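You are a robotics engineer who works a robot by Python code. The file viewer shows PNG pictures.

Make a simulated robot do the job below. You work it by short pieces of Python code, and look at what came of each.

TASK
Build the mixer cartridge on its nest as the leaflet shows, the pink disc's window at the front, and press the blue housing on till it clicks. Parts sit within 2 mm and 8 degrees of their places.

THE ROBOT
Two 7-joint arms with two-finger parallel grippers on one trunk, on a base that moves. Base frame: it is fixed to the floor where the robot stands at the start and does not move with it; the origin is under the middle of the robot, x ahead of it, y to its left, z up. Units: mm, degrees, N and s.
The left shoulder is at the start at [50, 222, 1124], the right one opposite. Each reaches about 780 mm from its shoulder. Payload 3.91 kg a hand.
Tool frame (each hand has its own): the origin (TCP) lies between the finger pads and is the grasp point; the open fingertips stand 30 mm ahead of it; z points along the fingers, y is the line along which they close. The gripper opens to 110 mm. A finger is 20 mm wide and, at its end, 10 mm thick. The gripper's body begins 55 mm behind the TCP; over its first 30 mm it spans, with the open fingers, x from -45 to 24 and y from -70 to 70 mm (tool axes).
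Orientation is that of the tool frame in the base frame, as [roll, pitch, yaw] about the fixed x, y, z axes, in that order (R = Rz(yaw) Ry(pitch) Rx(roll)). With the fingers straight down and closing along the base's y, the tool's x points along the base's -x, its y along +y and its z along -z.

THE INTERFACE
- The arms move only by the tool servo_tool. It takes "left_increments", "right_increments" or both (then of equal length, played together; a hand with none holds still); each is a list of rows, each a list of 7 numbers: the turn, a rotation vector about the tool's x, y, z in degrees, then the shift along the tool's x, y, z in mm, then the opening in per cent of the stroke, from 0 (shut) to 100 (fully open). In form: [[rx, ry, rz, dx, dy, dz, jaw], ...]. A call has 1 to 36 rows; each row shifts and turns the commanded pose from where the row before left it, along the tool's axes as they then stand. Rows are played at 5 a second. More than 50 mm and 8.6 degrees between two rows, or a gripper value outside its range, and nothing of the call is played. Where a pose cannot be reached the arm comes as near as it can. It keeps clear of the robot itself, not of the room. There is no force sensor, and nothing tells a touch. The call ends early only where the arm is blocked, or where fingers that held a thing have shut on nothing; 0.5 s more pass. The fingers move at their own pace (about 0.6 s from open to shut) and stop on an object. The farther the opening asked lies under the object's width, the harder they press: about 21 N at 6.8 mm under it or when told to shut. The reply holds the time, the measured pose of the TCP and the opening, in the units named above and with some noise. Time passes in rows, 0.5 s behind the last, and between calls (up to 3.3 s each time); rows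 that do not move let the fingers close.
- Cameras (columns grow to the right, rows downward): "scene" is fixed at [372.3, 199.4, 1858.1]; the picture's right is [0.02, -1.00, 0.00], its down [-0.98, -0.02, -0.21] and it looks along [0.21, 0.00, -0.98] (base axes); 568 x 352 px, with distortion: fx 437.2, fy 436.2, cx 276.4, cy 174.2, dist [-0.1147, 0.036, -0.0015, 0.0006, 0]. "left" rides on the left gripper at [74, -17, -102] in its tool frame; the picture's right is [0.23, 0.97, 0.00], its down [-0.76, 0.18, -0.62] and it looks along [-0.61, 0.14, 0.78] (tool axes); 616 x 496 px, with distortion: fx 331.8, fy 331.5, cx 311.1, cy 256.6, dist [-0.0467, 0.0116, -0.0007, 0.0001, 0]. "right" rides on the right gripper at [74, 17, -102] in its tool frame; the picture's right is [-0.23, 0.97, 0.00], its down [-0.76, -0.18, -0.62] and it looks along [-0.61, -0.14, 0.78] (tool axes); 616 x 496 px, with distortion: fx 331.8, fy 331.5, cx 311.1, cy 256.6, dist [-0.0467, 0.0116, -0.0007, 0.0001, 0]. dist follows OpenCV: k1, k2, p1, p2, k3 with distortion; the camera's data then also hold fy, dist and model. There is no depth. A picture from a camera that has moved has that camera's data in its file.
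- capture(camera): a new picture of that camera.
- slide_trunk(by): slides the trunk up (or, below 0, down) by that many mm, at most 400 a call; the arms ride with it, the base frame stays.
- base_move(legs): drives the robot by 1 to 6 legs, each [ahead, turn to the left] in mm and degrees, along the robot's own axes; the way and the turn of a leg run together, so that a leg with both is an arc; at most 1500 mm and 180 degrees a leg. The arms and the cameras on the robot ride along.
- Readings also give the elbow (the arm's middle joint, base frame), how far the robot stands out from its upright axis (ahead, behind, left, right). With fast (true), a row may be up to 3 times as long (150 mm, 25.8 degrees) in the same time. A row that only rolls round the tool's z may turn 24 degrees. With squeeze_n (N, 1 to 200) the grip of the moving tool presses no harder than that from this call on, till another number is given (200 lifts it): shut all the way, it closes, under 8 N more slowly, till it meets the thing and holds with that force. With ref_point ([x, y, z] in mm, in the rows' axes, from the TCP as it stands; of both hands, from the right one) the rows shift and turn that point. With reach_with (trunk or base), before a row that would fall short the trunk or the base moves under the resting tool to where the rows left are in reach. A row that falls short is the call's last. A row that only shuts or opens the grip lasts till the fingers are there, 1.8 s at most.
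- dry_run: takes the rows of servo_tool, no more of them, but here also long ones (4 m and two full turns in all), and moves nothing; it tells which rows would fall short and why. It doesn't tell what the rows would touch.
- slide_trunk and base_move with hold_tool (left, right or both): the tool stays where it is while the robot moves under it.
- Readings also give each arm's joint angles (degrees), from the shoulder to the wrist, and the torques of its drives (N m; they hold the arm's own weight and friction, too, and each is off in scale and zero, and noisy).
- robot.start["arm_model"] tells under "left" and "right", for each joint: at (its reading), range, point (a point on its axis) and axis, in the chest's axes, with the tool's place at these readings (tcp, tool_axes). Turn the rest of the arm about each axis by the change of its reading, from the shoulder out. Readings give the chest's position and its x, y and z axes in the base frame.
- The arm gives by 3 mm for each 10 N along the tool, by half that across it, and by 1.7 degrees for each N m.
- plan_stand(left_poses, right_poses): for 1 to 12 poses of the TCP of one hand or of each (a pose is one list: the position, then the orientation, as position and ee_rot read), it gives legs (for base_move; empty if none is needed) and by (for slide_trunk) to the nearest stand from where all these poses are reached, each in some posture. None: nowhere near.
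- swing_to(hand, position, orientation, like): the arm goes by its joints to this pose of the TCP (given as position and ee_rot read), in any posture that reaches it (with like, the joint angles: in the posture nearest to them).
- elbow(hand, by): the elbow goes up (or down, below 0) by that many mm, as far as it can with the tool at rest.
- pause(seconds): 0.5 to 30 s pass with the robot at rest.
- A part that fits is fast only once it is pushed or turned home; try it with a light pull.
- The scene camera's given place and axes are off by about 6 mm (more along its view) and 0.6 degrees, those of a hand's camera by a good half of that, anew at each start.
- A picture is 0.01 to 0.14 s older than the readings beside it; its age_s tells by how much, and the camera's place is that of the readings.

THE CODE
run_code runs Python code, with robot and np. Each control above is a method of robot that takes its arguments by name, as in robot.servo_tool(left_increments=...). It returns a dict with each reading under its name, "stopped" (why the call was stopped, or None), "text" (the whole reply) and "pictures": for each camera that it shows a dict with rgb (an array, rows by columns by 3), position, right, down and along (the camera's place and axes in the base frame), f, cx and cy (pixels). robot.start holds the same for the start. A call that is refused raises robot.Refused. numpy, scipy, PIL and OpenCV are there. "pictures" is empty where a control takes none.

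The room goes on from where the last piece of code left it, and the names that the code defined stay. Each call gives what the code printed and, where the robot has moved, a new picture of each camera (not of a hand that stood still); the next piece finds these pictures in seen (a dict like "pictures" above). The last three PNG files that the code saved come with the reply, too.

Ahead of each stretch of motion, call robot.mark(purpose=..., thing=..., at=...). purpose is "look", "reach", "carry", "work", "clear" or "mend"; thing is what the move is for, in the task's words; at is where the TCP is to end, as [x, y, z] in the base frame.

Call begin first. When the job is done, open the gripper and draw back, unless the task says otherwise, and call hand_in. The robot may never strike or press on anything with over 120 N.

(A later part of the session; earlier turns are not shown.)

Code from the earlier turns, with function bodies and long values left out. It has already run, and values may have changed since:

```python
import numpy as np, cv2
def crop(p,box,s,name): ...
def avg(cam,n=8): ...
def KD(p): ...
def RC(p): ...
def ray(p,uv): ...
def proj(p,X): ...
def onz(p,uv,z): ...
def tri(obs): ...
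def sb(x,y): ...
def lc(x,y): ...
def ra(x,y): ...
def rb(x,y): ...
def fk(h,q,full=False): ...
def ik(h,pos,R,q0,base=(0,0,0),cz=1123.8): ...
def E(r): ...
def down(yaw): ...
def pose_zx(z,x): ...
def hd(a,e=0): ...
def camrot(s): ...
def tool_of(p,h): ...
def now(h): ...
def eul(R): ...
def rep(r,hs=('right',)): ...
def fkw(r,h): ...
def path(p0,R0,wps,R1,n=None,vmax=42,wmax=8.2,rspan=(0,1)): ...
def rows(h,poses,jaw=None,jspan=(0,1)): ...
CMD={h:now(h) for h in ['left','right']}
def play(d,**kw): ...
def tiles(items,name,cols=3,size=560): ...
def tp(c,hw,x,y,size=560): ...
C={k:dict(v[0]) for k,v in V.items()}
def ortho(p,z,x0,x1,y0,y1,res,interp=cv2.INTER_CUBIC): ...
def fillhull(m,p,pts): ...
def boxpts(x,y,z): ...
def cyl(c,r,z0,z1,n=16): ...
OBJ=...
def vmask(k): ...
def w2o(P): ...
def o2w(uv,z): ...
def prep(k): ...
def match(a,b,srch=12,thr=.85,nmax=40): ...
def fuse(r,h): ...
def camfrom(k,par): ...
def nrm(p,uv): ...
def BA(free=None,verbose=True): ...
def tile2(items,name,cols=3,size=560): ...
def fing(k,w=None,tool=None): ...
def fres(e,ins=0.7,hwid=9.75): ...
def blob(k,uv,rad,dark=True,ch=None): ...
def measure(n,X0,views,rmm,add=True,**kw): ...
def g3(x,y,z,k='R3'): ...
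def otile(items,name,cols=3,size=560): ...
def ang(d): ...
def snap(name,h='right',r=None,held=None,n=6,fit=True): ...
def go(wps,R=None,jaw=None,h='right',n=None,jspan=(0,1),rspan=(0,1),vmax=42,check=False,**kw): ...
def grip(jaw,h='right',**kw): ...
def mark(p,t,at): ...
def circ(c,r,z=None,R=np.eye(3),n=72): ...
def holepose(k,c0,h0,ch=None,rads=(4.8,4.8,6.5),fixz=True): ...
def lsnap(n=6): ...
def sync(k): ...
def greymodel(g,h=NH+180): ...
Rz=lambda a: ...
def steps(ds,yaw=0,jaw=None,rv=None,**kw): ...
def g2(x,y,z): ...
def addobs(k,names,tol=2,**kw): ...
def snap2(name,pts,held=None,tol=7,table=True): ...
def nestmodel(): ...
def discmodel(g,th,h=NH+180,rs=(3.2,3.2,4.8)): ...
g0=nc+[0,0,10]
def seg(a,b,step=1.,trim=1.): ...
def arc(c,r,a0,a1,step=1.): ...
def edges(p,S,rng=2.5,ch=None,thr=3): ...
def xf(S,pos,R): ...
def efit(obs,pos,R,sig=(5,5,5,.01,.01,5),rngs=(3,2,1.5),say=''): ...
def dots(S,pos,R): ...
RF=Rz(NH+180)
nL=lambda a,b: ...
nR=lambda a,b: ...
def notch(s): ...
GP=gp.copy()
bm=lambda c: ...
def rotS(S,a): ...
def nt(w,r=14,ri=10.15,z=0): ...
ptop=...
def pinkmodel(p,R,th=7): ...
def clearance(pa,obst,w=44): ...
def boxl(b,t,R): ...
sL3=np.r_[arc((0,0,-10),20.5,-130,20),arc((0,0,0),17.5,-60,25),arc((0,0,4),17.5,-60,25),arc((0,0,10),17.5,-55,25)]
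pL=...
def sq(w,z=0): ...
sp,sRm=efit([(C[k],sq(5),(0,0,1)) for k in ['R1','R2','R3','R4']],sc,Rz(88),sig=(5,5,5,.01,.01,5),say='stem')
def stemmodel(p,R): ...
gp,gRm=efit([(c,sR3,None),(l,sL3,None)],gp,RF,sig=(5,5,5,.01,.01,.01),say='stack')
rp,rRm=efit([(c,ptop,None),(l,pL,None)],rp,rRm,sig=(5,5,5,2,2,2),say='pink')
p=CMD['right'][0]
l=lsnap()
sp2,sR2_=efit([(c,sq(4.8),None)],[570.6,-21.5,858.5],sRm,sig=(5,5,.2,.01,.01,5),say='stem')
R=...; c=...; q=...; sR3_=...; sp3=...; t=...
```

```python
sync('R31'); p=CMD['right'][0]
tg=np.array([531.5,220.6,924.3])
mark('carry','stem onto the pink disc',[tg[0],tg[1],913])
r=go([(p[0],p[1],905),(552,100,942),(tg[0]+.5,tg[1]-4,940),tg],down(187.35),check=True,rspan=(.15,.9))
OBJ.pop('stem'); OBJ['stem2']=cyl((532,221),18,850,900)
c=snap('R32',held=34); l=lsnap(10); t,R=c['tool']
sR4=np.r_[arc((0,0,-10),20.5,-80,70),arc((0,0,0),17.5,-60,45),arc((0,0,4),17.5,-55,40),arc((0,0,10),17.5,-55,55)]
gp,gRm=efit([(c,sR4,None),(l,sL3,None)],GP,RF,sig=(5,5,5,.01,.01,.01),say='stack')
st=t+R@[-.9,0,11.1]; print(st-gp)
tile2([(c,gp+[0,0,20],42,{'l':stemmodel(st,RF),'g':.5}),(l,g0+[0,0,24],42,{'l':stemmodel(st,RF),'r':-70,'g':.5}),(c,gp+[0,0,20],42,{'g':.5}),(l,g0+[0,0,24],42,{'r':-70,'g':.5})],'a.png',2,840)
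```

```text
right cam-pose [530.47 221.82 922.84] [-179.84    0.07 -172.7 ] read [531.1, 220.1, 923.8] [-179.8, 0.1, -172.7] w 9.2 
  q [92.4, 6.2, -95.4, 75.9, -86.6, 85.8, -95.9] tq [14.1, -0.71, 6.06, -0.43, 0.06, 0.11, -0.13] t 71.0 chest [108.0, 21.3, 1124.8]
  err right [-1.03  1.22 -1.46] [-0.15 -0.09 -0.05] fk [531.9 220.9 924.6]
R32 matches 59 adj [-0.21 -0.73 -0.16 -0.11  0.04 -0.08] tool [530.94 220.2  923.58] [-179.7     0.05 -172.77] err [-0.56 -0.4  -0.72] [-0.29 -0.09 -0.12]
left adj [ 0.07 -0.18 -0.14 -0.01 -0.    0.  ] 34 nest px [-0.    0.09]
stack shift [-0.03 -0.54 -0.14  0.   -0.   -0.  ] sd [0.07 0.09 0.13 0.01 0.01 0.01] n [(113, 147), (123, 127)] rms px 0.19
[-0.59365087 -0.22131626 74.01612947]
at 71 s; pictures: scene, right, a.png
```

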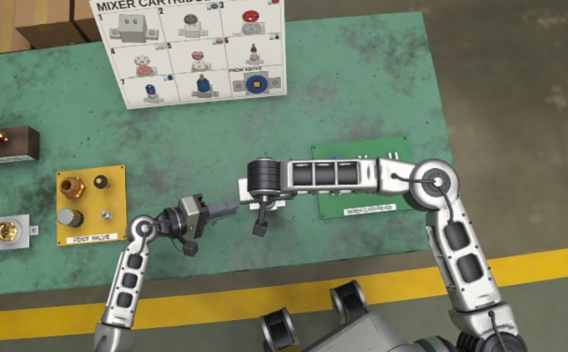

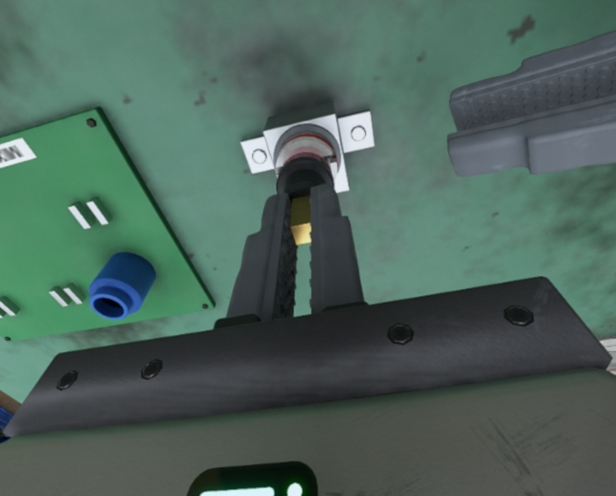

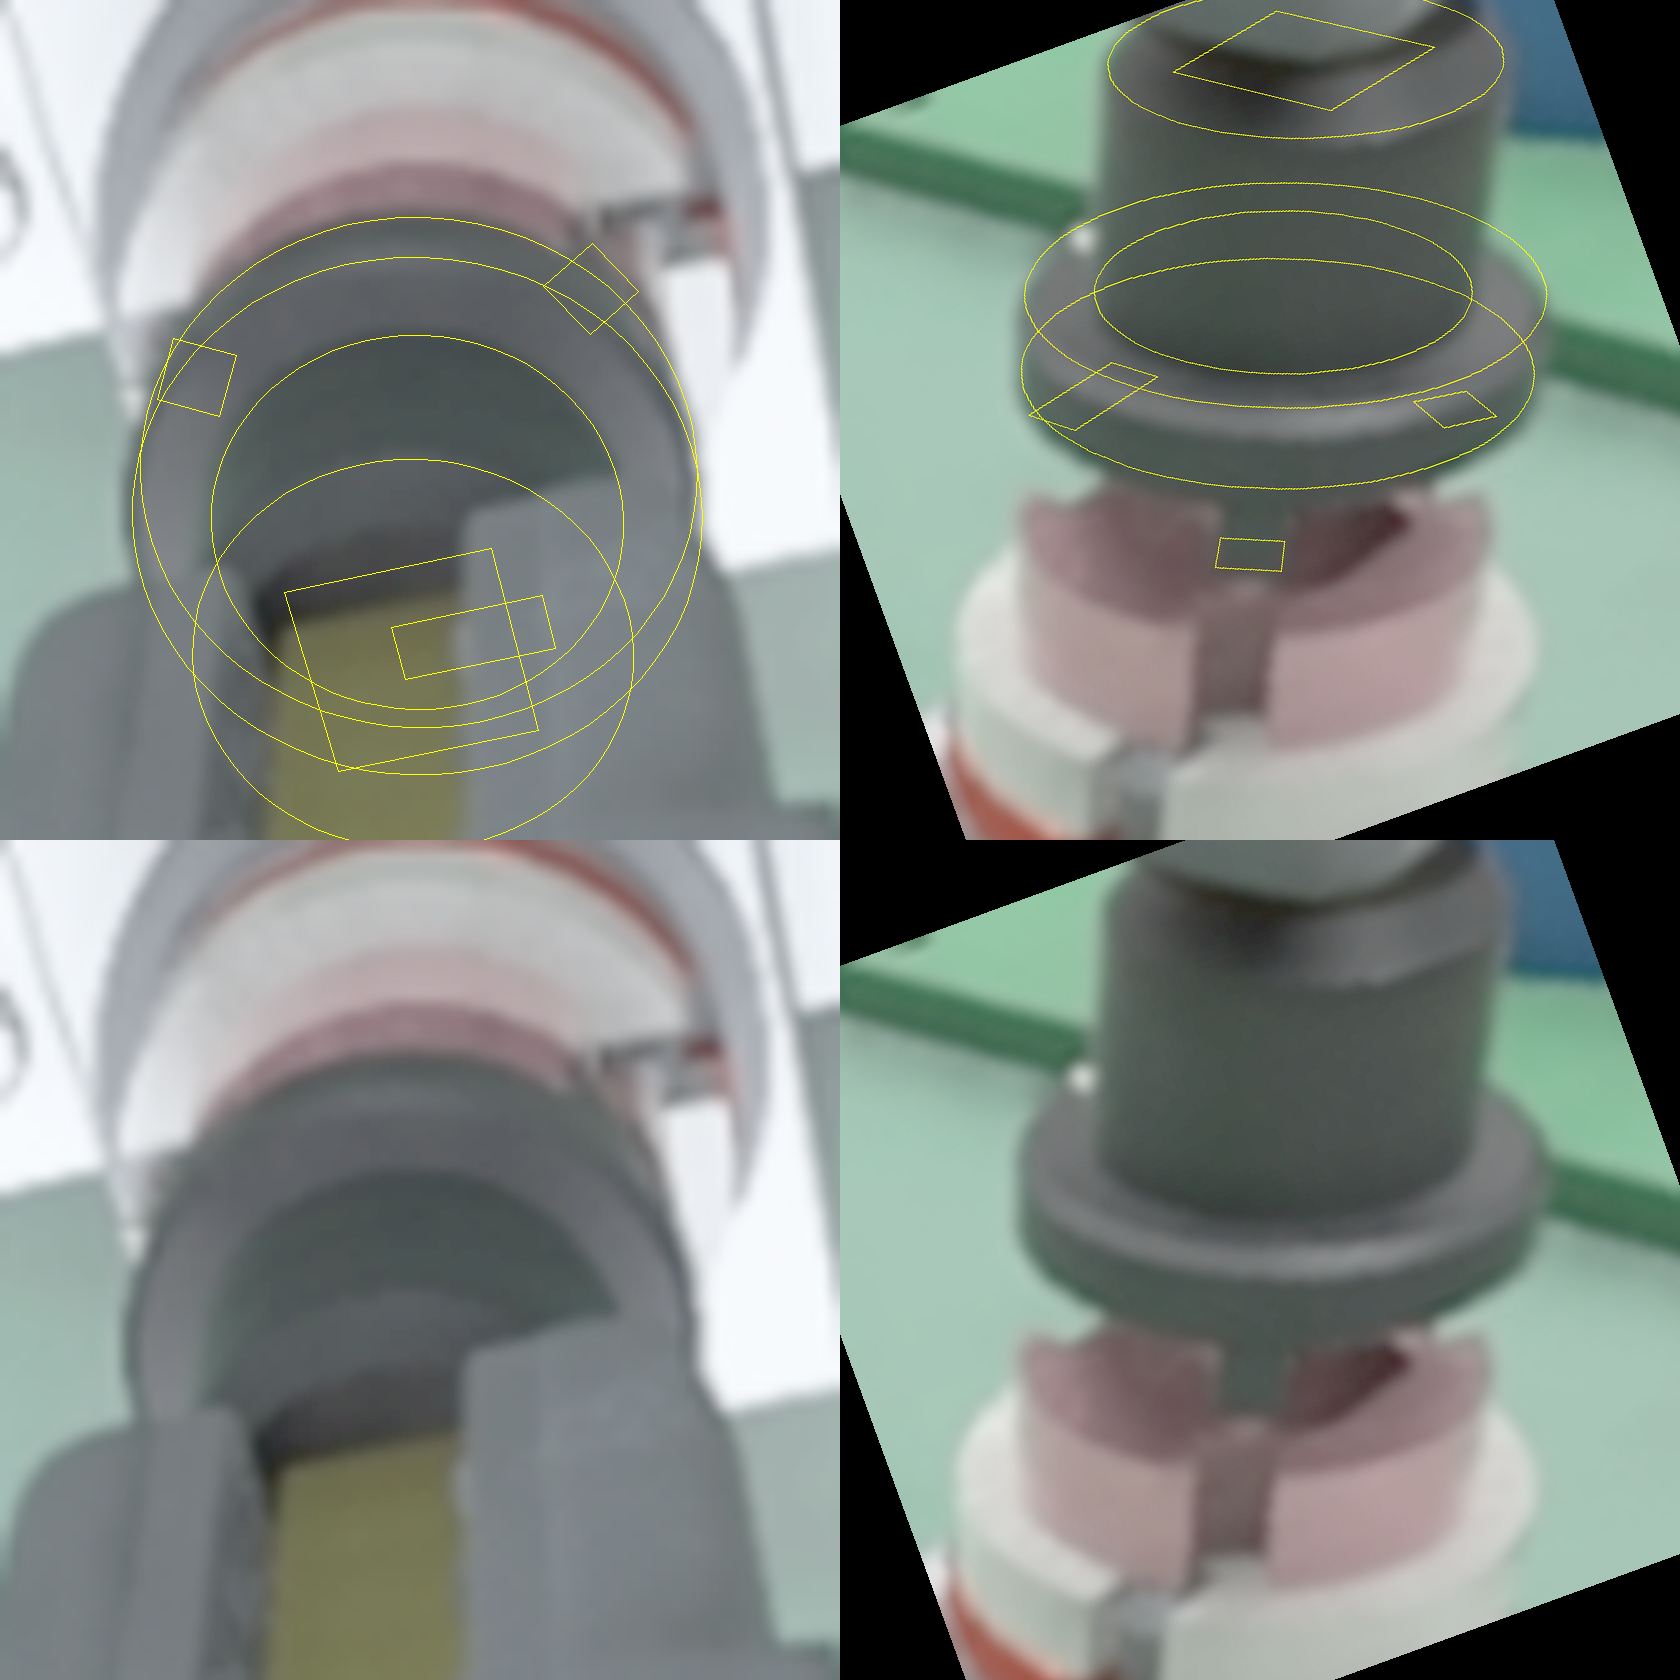

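```python
def sil(cam,pos,R,r,z0,z1,sides=(1,-1)):
    q=R.T@(cam['position']-pos); a=np.arctan2(q[1],q[0]); b=np.arccos(r/np.hypot(q[0],q[1]))
    return np.vstack([seg((r*np.cos(a+s*b),r*np.sin(a+s*b),z0),(r*np.cos(a+s*b),r*np.sin(a+s*b),z1),.5,0) for s in sides])
fb=st-[0,0,46]
for rf,rh,th in [(14.6,10.5,4),(14.8,10.6,4),(15,10.7,4),(14.8,10.6,3.5),(14.8,10.6,4.5)]:
    tR=np.r_[arc((0,0,0),rf,-40,30),arc((0,0,0),rf,-100,-80),arc((0,0,th),rf,75,92),arc((0,0,th),rh,-70,50)]
    tL=np.r_[arc((0,0,0),rf,-140,-72),arc((0,0,0),rf,-48,22),sil(l,fb,RF,rf,.5,3),sil(l,fb,RF,rh,10,18),arc((0,0,th),rh,-130,10)]
    fp,fR=efit([(c,tR,None),(l,tL,None)],fb,RF,sig=(5,5,5,.3,.3,.01),say=str((rf,rh,th))); print((fp-gp).round(2))
kR=np.r_[arc((0,0,0),14,-35,25)]
kL=np.r_[arc((0,0,0),14,-48,25),arc((0,0,0),14,-140,-72),arc((0,0,-8),14,-48,15),arc((0,0,-8),14,-135,-72),sil(l,gp,RF,14,-7,-1),rotS(np.r_[seg((13.8,2.25,-1),(13.8,2.25,-6),.5,0),seg((13.8,-2.25,-1),(13.8,-2.25,-6),.5,0)],-60)]
kp,kRm=efit([(c,kR,None),(l,kL,None)],gp+[0,0,18],RF,sig=(5,5,5,.01,.01,2),say='pink'); print((kp-gp).round(2),eul(kRm))
# vertical plane through the near lug and notch
er=RF@hd(-60); et=np.cross([0,0,1.],er)
otile([(l,kp+13.8*er+[0,0,3],12,(et,np.array([0,0,-1.])),{'g':.5})],'a.png',1,840)
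```

```text
(14.6, 10.5, 4) shift [ 0.23 -0.3  -1.16 -0.01  0.02  0.  ] sd [0.13 0.16 0.17 0.29 0.29 0.01] n [(45, 47), (92, 105)] rms px 0.31
[-0.36 -0.52 26.86]
(14.8, 10.6, 4) shift [ 0.4  -0.44 -1.1  -0.04 -0.    0.  ] sd [0.12 0.13 0.17 0.29 0.29 0.01] n [(47, 49), (92, 106)] rms px 0.27
[-0.2  -0.66 26.91]
(15, 10.7, 4) shift [ 0.48 -0.5  -0.98 -0.02 -0.05  0.  ] sd [0.11 0.11 0.18 0.29 0.28 0.01] n [(46, 49), (94, 107)] rms px 0.28
[-0.11 -0.72 27.04]
(14.8, 10.6, 3.5) shift [ 0.34 -0.39 -0.92 -0.03  0.02  0.  ] sd [0.12 0.14 0.16 0.29 0.28 0.01] n [(47, 49), (93, 106)] rms px 0.28
[-0.25 -0.61 27.1 ]
(14.8, 10.6, 4.5) shift [ 0.29 -0.35 -0.89 -0.04  0.01  0.  ] sd [0.11 0.12 0.18 0.29 0.28 0.01] n [(46, 49), (90, 106)] rms px 0.27
[-0.31 -0.57 27.13]
pink shift [ 0.02 -0.38 -0.07 -0.    0.    0.13] sd [0.2  0.29 0.25 0.01 0.01 0.55] n [(14, 14), (106, 111)] rms px 0.19
[ 0.02 -0.38 17.93] [   0.     -0.   -172.45]
at 71 s; pictures: a.png
```

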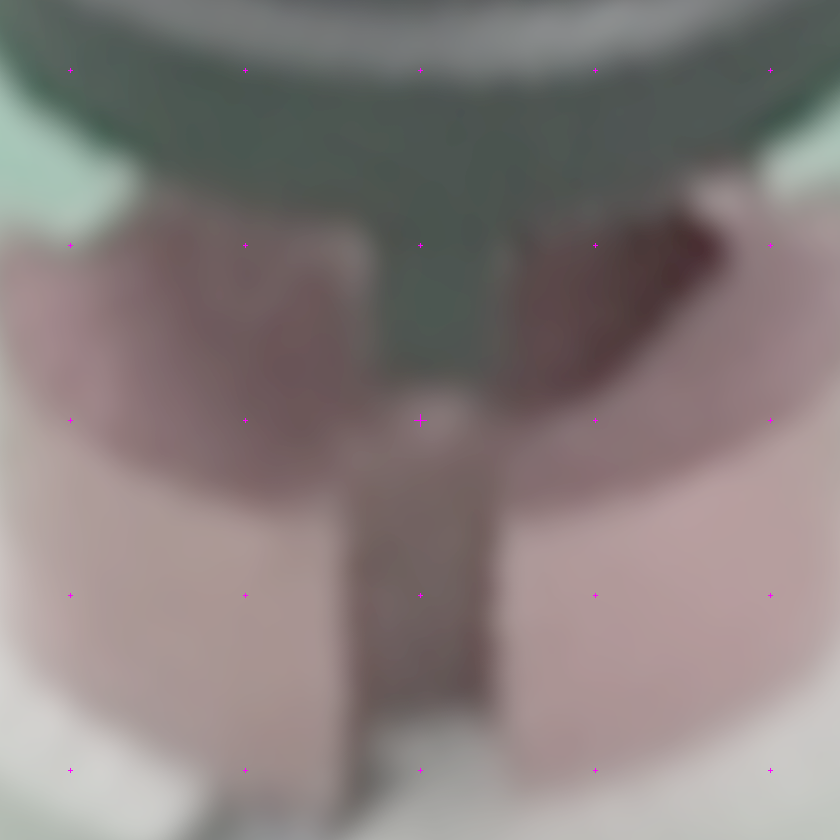

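```python
rf,rh,th=14.8,10.6,4
tR=np.r_[arc((0,0,0),rf,-40,30),arc((0,0,0),rf,-100,-80),arc((0,0,th),rf,75,92),arc((0,0,th),rh,-70,50)]
tL=np.r_[arc((0,0,0),rf,-140,-72),arc((0,0,0),rf,-48,22),sil(l,fb,RF,rf,.5,3),sil(l,fb,RF,rh,10,18),arc((0,0,th),rh,-130,10)]
fp,fR=efit([(c,tR,None),(l,tL,None)],fb,RF,sig=(5,5,5,.3,.3,.01)); INs=R.T@(fp-t); dk=kp-gp
kL2=np.r_[arc((0,0,-8),14,-48,15),arc((0,0,-8),14,-135,-72),sil(l,gp,RF,14,-7,-2),rotS(np.r_[seg((13.8,2.25,-3),(13.8,2.25,-7),.5,0),seg((13.8,-2.25,-3),(13.8,-2.25,-7),.5,0)],-60)]
def stemcheck(name):
    global c,l,gp,fp,t,R
    c=snap(name,held=34); l=lsnap(10); t,R=c['tool']
    gp,_=efit([(c,sR4,None),(l,sL3,None)],gp,RF,sig=(5,5,5,.01,.01,.01),say='stack')
    fp,fR=efit([(c,tR,None),(l,tL,None)],t+R@INs,RF,sig=(5,5,5,.3,.3,.01),say='stem'); print('stem-grey',(fp-gp).round(2),'stem-pink',(fp-gp-dk).round(2),'in tool',(R.T@(fp-t)-INs).round(2))
    efit([(l,kL2,None)],gp+dk,RF,sig=(5,5,.01,.01,.01,2),say='pink moved')
    otile([(l,gp+dk+13.8*er,12,(et,np.array([0,0,-1.])),{'g':.5})],'a.png',1,840)
r=steps([(.3,.25,-1.5),(0,0,-1.3)],yaw=-.2)
stemcheck('R33')
```

```text
shift [ 0.4  -0.44 -1.1  -0.04 -0.    0.  ] sd [0.12 0.13 0.17 0.29 0.29 0.01] n [(47, 49), (92, 106)] rms px 0.27
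right cam-pose [530.28 222.11 919.41] [-179.76    0.18 -172.7 ] read [531.2, 221.3, 920.3] [-179.8, 0.1, -172.7] w 9.2 
  q [92.1, 6.1, -95.6, 75.8, -86.8, 85.5, -95.9] tq [13.77, -0.51, 5.77, -0.24, -0.13, 0.0, -0.11] t 71.7 chest [108.0, 21.3, 1124.8]
  err right [-1.52  1.26 -2.09] [-0.22 -0.21  0.15] fk [531.6 221.3 921.3]
R33 matches 48 adj [-0.21 -0.79  0.14 -0.11  0.04 -0.08] tool [530.82 220.77 920.49] [-179.68    0.09 -172.77] err [-0.98 -0.08 -1.01] [-0.31 -0.12  0.08]
left adj [ 0.03 -0.13 -0.09 -0.01 -0.01 -0.01] 30 nest px [-0.02  0.12]
stack shift [-0.04 -0.01  0.03  0.   -0.   -0.  ] sd [0.08 0.09 0.13 0.01 0.01 0.01] n [(112, 147), (124, 127)] rms px 0.19
stem shift [ 0.05 -0.04  0.03 -0.02 -0.04  0.  ] sd [0.14 0.14 0.18 0.29 0.29 0.01] n [(35, 49), (92, 106)] rms px 0.29
stem-grey [-0.19 -0.14 23.83] stem-pink [-0.21  0.24  5.9 ] in tool [-0.05 -0.05 -0.03]
pink moved shift [-0.01  0.   -0.   -0.   -0.    0.14] sd [0.16 0.19 0.01 0.01 0.01 0.69] n [(65, 70)] rms px 0.22
at 72 s; pictures: scene, a.png
```

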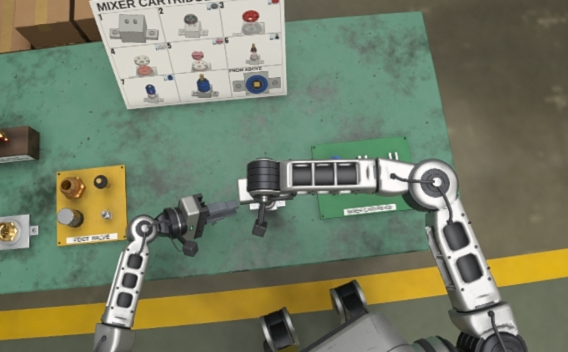

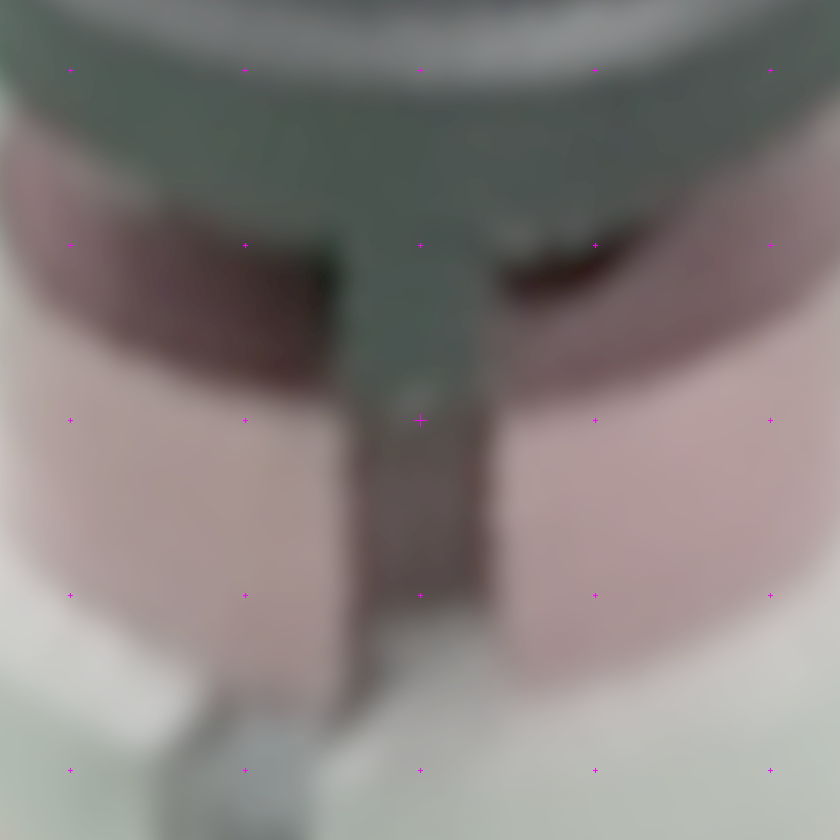

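```python
r=steps([(.1,-.2,-.9),(0,0,-.9),(0,0,-1.2)])
stemcheck('R34')
```

```text
right cam-pose [530.97 221.68 916.69] [-179.79    0.18 -172.68] read [531.9, 220.8, 917.4] [-179.8, 0.1, -172.7] w 9.2 
  q [91.8, 6.2, -95.7, 75.9, -87.0, 85.3, -95.8] tq [13.97, -0.85, 6.01, -0.56, -0.12, 0.02, -0.15] t 72.6 chest [108.0, 21.4, 1124.8]
  err right [-0.93  1.03 -1.81] [-0.19 -0.2   0.17] fk [531.5 220.8 918.6]
R34 matches 54 adj [-0.6  -0.83  0.34 -0.1   0.06 -0.09] tool [530.87 220.25 917.91] [-179.7     0.04 -172.8 ] err [-1.03 -0.4  -0.59] [-0.3  -0.08  0.05]
left adj [ 0.04 -0.18 -0.16 -0.01 -0.01 -0.01] 32 nest px [-0.07  0.13]
stack shift [ 0.05 -0.05 -0.11  0.   -0.   -0.  ] sd [0.08 0.09 0.13 0.01 0.01 0.01] n [(106, 147), (123, 127)] rms px 0.2
stem shift [-0.    0.01 -0.1  -0.03  0.02  0.  ] sd [0.13 0.13 0.18 0.29 0.29 0.01] n [(49, 49), (91, 106)] rms px 0.3
stem-grey [-0.29 -0.55 21.23] stem-pink [-0.31 -0.17  3.3 ] in tool [-0.    0.01  0.1 ]
pink moved shift [-0.16 -0.35 -0.   -0.   -0.    0.44] sd [0.16 0.2  0.01 0.01 0.01 0.7 ] n [(66, 70)] rms px 0.24
at 73 s; pictures: scene, a.png
```

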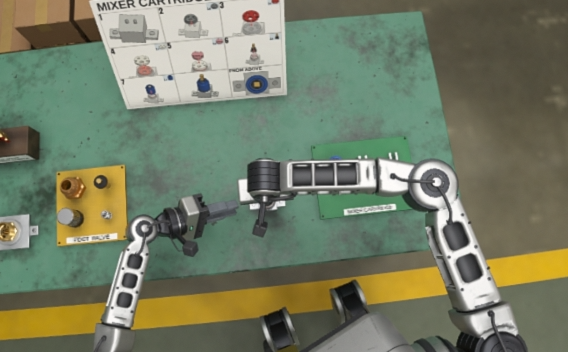

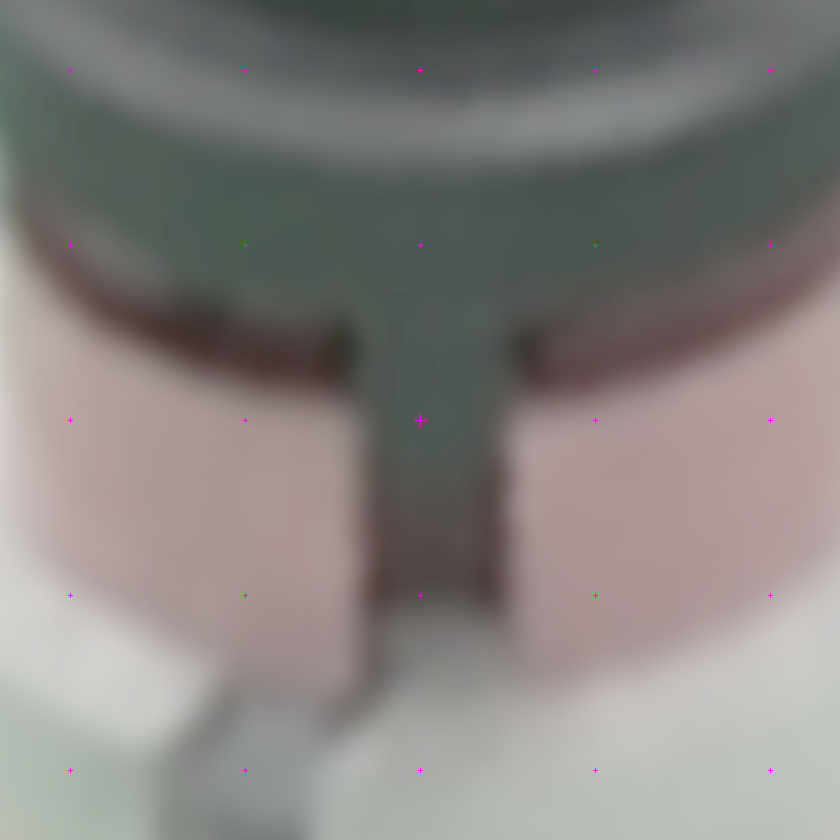

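```python
r=steps([(.35,.35,-1),(0,0,-1.3),(0,0,-1.0)])
stemcheck('R35')
tile2([(c,gp+[0,0,15],45,{'g':.6}),(l,g0+[0,0,18],55,{'r':-70,'g':.6})],'b.png',2,840)
```

```text
right cam-pose [532.32 220.59 914.98] [-179.82    0.1  -172.7 ] read [531.7, 221.5, 914.5] [-179.8, 0.1, -172.7] w 9.2 
  q [91.5, 6.2, -95.9, 75.7, -87.2, 85.0, -96.0] tq [13.05, -0.31, 5.22, -0.14, -0.16, -0.1, -0.11] t 73.4 chest [107.9, 21.3, 1124.8]
  err right [ 0.07 -0.41 -0.22] [-0.17 -0.12  0.15] fk [532.4 220.6 915.5]
R35 matches 50 adj [-0.46 -0.61 -0.13 -0.08  0.06 -0.1 ] tool [531.67 220.27 914.87] [-179.74    0.02 -172.81] err [-0.58 -0.73 -0.33] [-0.26 -0.05  0.04]
left adj [-0.   -0.14 -0.13 -0.01 -0.02 -0.  ] 31 nest px [-0.06  0.13]
stack shift [ 0.01 -0.01 -0.01  0.   -0.   -0.  ] sd [0.08 0.09 0.13 0.01 0.01 0.01] n [(110, 147), (122, 127)] rms px 0.2
stem shift [ 0.05  0.03  0.01 -0.03  0.02  0.  ] sd [0.11 0.12 0.17 0.29 0.28 0.01] n [(48, 49), (92, 106)] rms px 0.24
stem-grey [ 0.53 -0.46 18.3 ] stem-pink [ 0.51 -0.08  0.37] in tool [-0.06  0.03 -0.01]
pink moved shift [ 0.09 -0.18 -0.   -0.   -0.    0.15] sd [0.16 0.19 0.01 0.01 0.01 0.68] n [(67, 70)] rms px 0.23
at 73 s; pictures: scene, right, a.png, b.png
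```

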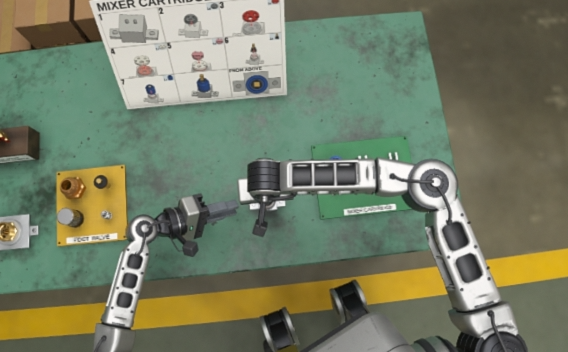

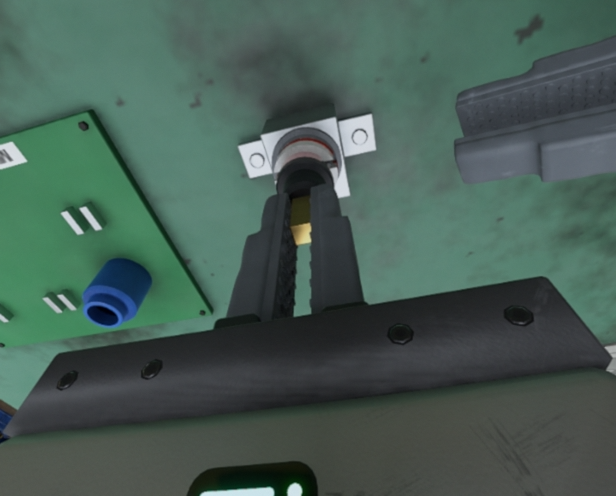

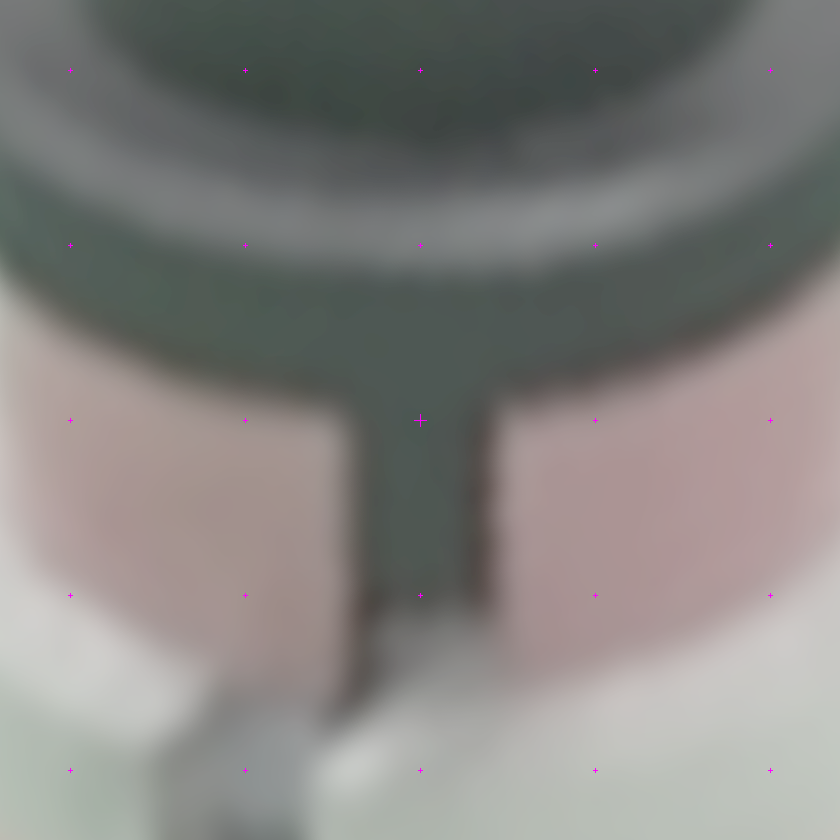

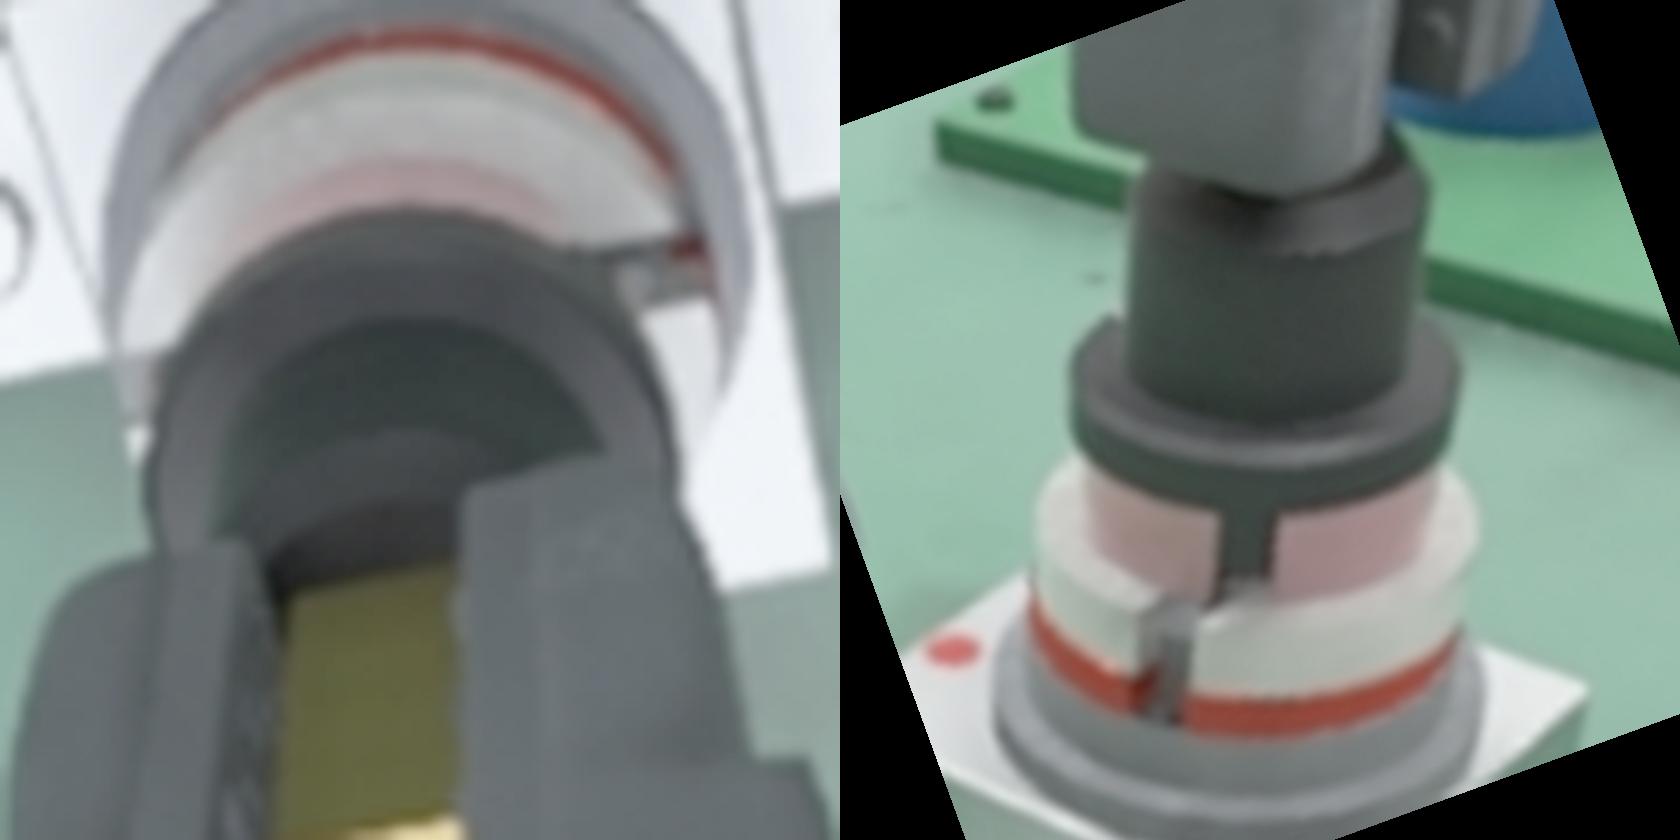

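```python
p=CMD['right'][0]
mark('clear','stem on the pink disc',p)
r=grip(38)
stemcheck('R36')
for ri,ro in [(10.8,14),(11,14),(11,14.3),(11.2,14.5)]:
    htop=np.r_[arc((0,0,0),ri,0,360),arc((0,0,0),ro,0,360)]
    hp,_=efit([(C[k],htop,None) for k in ['R16','R32','R35','L3','R1','L1']],[626.5,56.5,851.3],np.eye(3),sig=(5,5,5,.01,.01,.01),say=str((ri,ro))); print(hp)
bm=lambda c,R=np.eye(3):[circ(c+R@[0,0,z],rr,R=R) for rr,z in [(11,0),(14,0),(14,-8),(18,-8),(20.5,-10.5),(20.5,-44)]]
tile2([(C['R16'],hp-[0,0,18],70,{'l':bm(hp),'g':.6}),(C['R16'],hp-[0,0,18],70,{'g':.6}),(C['L3'],hp-[0,0,20],35,{'l':bm(hp),'r':-70,'g':.6}),(l,g0+[0,0,30],75,{'r':-70,'g':.6})],'a.png',2,800)
```

```text
right cam-pose [531.03 222.25 912.75] [-179.76    0.21 -172.67] read [532.4, 220.0, 914.3] [-179.8, 0.1, -172.7] w 42.1 
  q [91.4, 6.2, -96.0, 75.7, -87.3, 84.9, -96.0] tq [13.82, -0.35, 5.84, 0.0, -0.07, -0.01, -0.11] t 74.0 chest [107.9, 21.3, 1124.7]
  err right [-1.22  1.25 -2.45] [-0.22 -0.24  0.18] fk [532.5 220.4 914.2]
R36 matches 45 adj [-0.55 -0.52 -0.08 -0.06  0.06 -0.07] tool [531.42 220.37 913.66] [-179.72    0.06 -172.77] err [-0.83 -0.63 -1.54] [-0.27 -0.09  0.08]
left adj [ 0.01 -0.2  -0.17 -0.01 -0.01 -0.01] 31 nest px [-0.11  0.16]
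stack shift [-0.12  0.1   0.08  0.   -0.   -0.  ] sd [0.08 0.09 0.13 0.01 0.01 0.01] n [(116, 147), (122, 127)] rms px 0.21
stem shift [ 0.13  0.02  1.14  0.02 -0.04  0.  ] sd [0.11 0.12 0.17 0.29 0.29 0.01] n [(48, 49), (86, 106)] rms px 0.26
stem-grey [ 0.52 -0.48 18.14] stem-pink [ 0.5  -0.1   0.21] in tool [-0.13 -0.   -1.14]
pink moved shift [ 0.12 -0.03 -0.   -0.   -0.    0.66] sd [0.16 0.19 0.01 0.01 0.01 0.7 ] n [(67, 70)] rms px 0.25
(10.8, 14) shift [-0.68 -0.68  0.58 -0.   -0.   -0.  ] sd [0.14 0.12 0.14 0.01 0.01 0.01] n [(85, 154), (119, 154), (124, 154), (131, 154), (69, 154), (87, 154)] rms px 0.32
[625.81907937  55.82429139 851.88103181]
(11, 14) shift [-0.89 -0.58  0.82 -0.   -0.   -0.  ] sd [0.15 0.13 0.16 0.01 0.01 0.01] n [(97, 156), (129, 156), (133, 156), (130, 156), (74, 156), (88, 156)] rms px 0.33
[625.61195679  55.91694769 852.12281946]
(11, 14.3) shift [-1.17 -0.57  0.93 -0.   -0.   -0.  ] sd [0.14 0.13 0.15 0.01 0.01 0.01] n [(93, 158), (134, 158), (138, 158), (120, 158), (105, 158), (121, 158)] rms px 0.31
[625.32577262  55.92887716 852.23441712]
(11.2, 14.5) shift [-1.04 -0.5   0.81 -0.   -0.    0.  ] sd [0.13 0.12 0.14 0.01 0.01 0.01] n [(114, 161), (134, 161), (138, 161), (122, 161), (114, 161), (133, 161)] rms px 0.3
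[625.45687252  56.00332723 852.1079268 ]
at 74 s; pictures: scene, right, a.png
```

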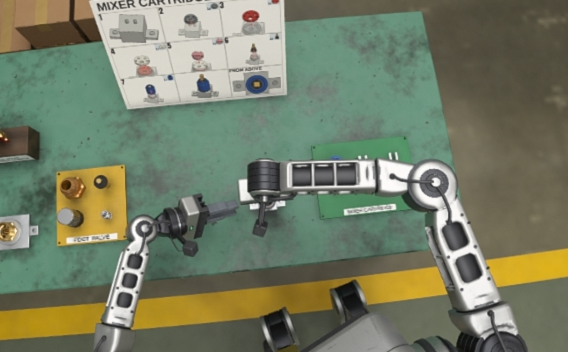

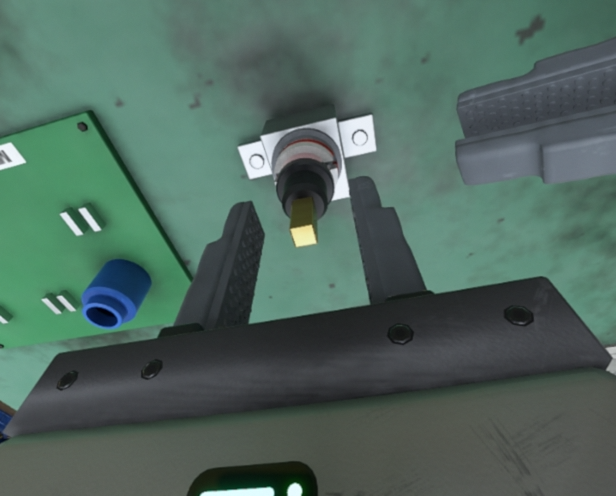

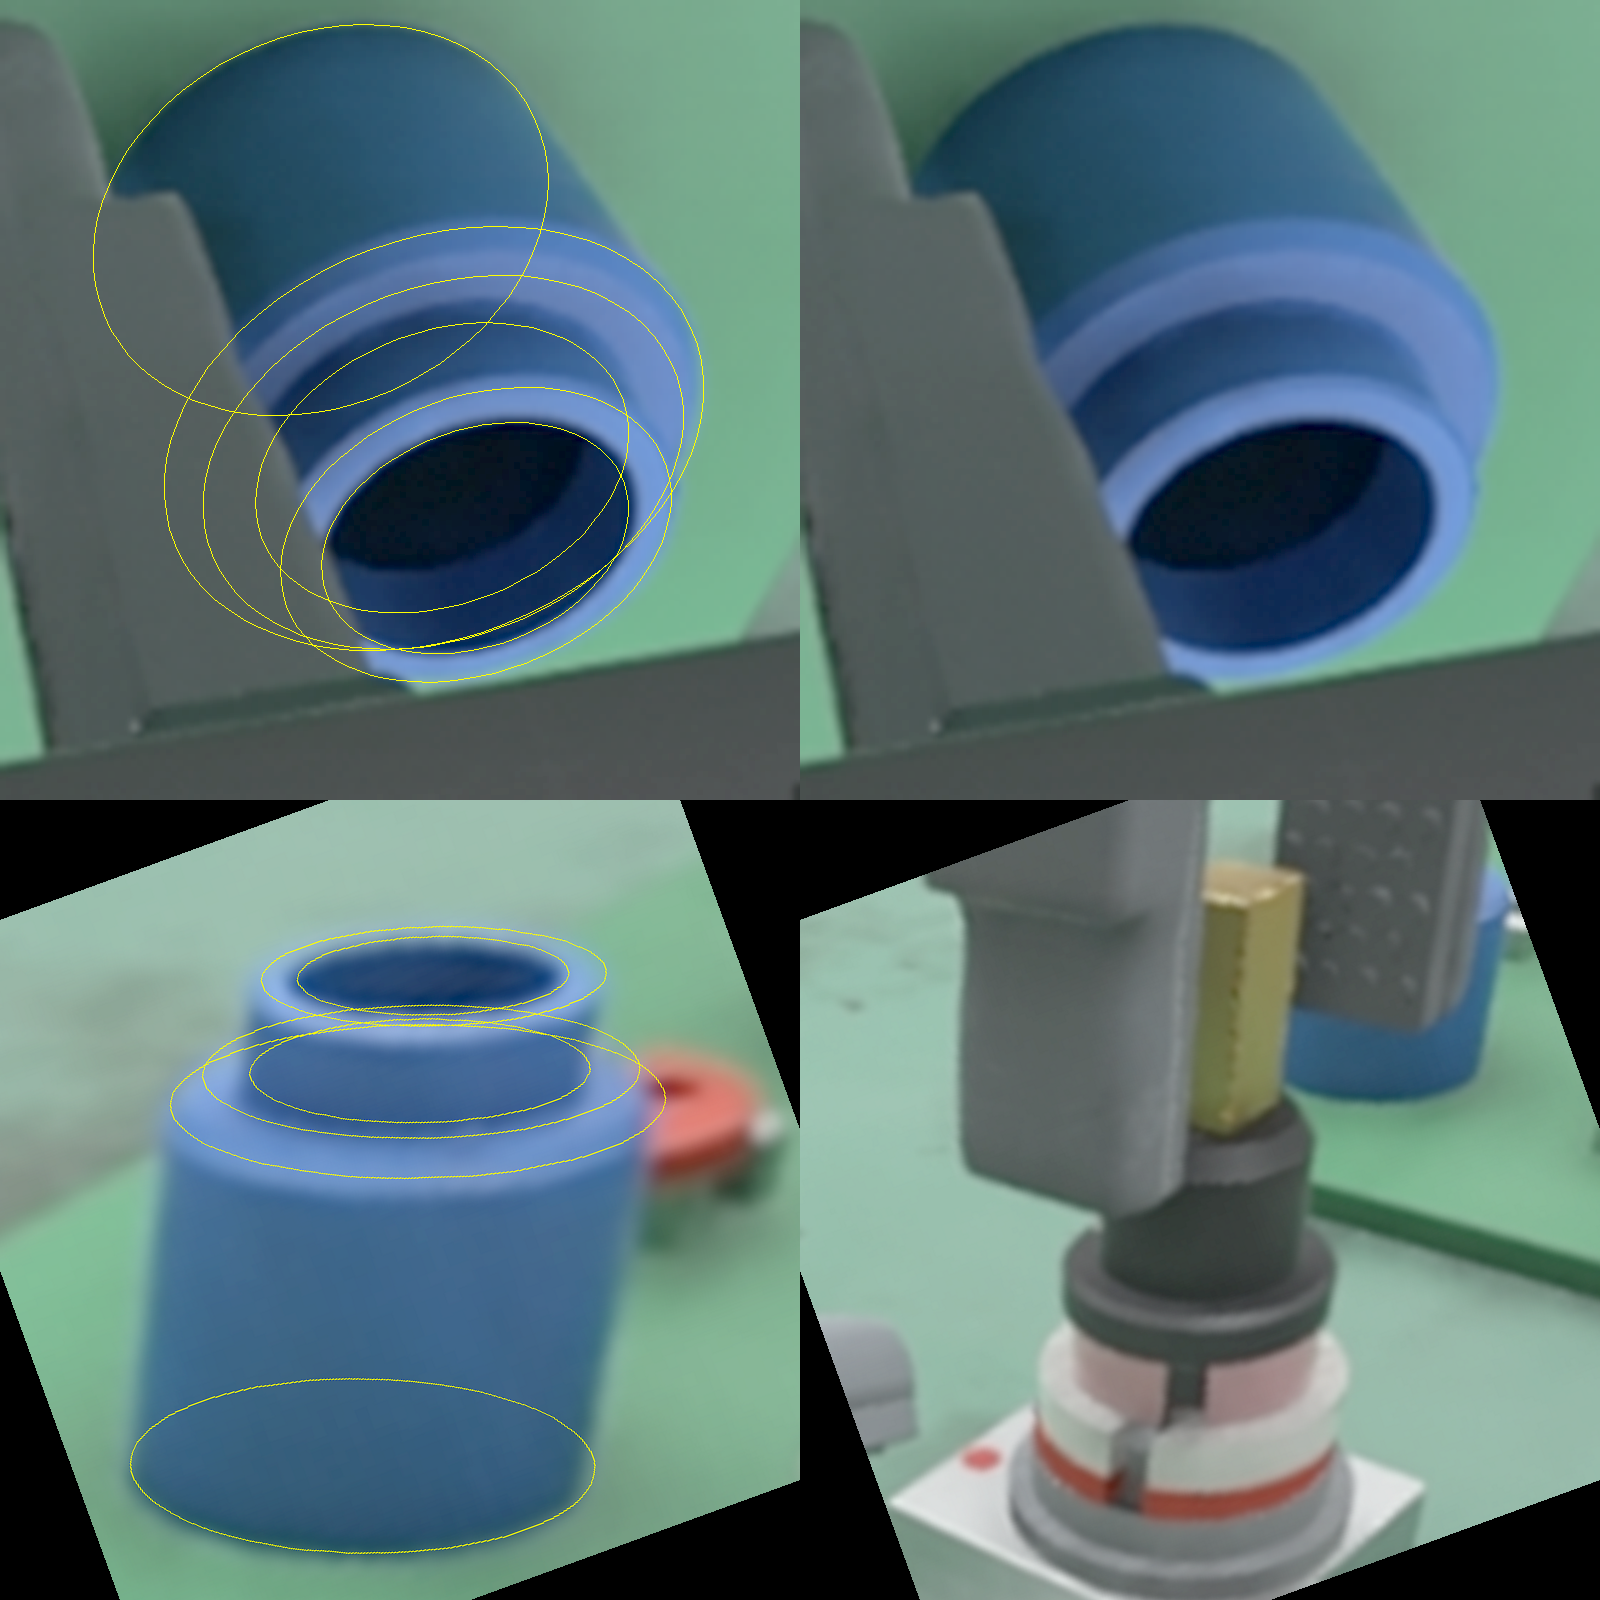

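```python
sync('R36'); p=CMD['right'][0]; STEM=fp-gp
mark('reach','blue housing',[626.3,56.3,873.2])
r=go([(p[0],p[1],948),(590,120,940),(625.5,58,908),(626.3,56.3,886)],down(187.4),jaw=42,check=True)
c=snap2('R37',['scrBL']); l=lsnap(); Lstem=l; t,R=c['tool']
for ri,ro in [(11,14.3),(11.2,14.5),(11.3,14.7)]:
    htop=np.r_[arc((0,0,0),ri,0,360),arc((0,0,0),ro,-80,70),arc((0,0,0),ro,140,220)]
    hp2,_=efit([(c,htop,None)],[626.3,56.3,851.4],RF,sig=(5,5,5,.01,.01,.01),say=str((ri,ro))); print(hp2,R.T@(hp2-t))
bm=lambda c,R=np.eye(3):[circ(c+R@[0,0,z],rr,R=R) for rr,z in [(11.2,0),(14.5,0),(14.5,-9),(18.7,-9),(20.5,-11),(20.5,-44)]]
htop=np.r_[arc((0,0,0),11.2,0,360),arc((0,0,0),14.5,-80,70),arc((0,0,0),14.5,140,220)]
hp2,_=efit([(c,htop,None)],[626.3,56.3,851.3],RF,sig=(5,5,.05,.01,.01,.01)); print(hp2,R.T@(hp2-t))
tile2([(c,hp2-[0,0,15],70,{'l':bm(hp2),'g':.6}),(l,g0+[0,0,30],75,{'r':-70,'g':.7})],'a.png',2,840)
```

```text
right cam-pose [626.79  57.19 886.32] [-179.91    0.15 -172.69] read [627.2, 57.6, 886.3] [-179.9, 0.2, -172.7] w 45.3 
  q [90.0, 34.6, -98.5, 87.4, -89.8, 81.5, -112.6] tq [13.4, 0.09, 6.01, 0.41, -0.1, -0.04, -0.04] t 77.0 chest [107.0, 20.8, 1123.1]
  err right [0.49 0.89 0.32] [-0.07 -0.16 -0.09] fk [626.2  57.  887.8]
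scrBL [-2.52  6.76]; 
scrBL [2.81 9.58]; 
R37 adj [-4.15  1.05 -0.05 -0.14  0.03  0.56] tool [622.57  58.31 886.75] [-179.78    0.13 -172.11] err [-3.73  2.01  0.75] [-0.2  -0.16  0.49]
left adj [ 0.07 -0.18 -0.17 -0.   -0.01 -0.03] 36 nest px [-0.09  0.12]
(11, 14.3) shift [-0.37  0.09  0.1  -0.    0.    0.  ] sd [0.54 0.18 0.99 0.01 0.01 0.01] n [(54, 125)] rms px 0.34
[625.9261661   56.3884284  851.50097707] [-2.97837299 -2.23098847 35.26297291]
(11.2, 14.5) shift [ 0.74 -0.24 -1.83 -0.    0.   -0.  ] sd [0.53 0.18 0.97 0.01 0.01 0.01] n [(54, 127)] rms px 0.34
[627.04164728  56.0619222  849.56657593] [-4.03410567 -2.69994159 37.20161259]
(11.3, 14.7) shift [ 1.55 -0.33 -3.12 -0.    0.   -0.  ] sd [0.55 0.18 1.01 0.01 0.01 0.01] n [(53, 128)] rms px 0.33
[627.85214731  55.97121632 848.28480504] [-4.8215808  -2.89601631 38.48594592]
 shift [-0.12 -0.1  -0.   -0.    0.    0.  ] sd [0.11 0.15 0.05 0.01 0.01 0.01] n [(55, 127)] rms px 0.34
[626.17859553  56.1963014  851.29905488] [-3.2015919  -2.45514806 35.46627506]
at 77 s; pictures: scene, right, a.png
```

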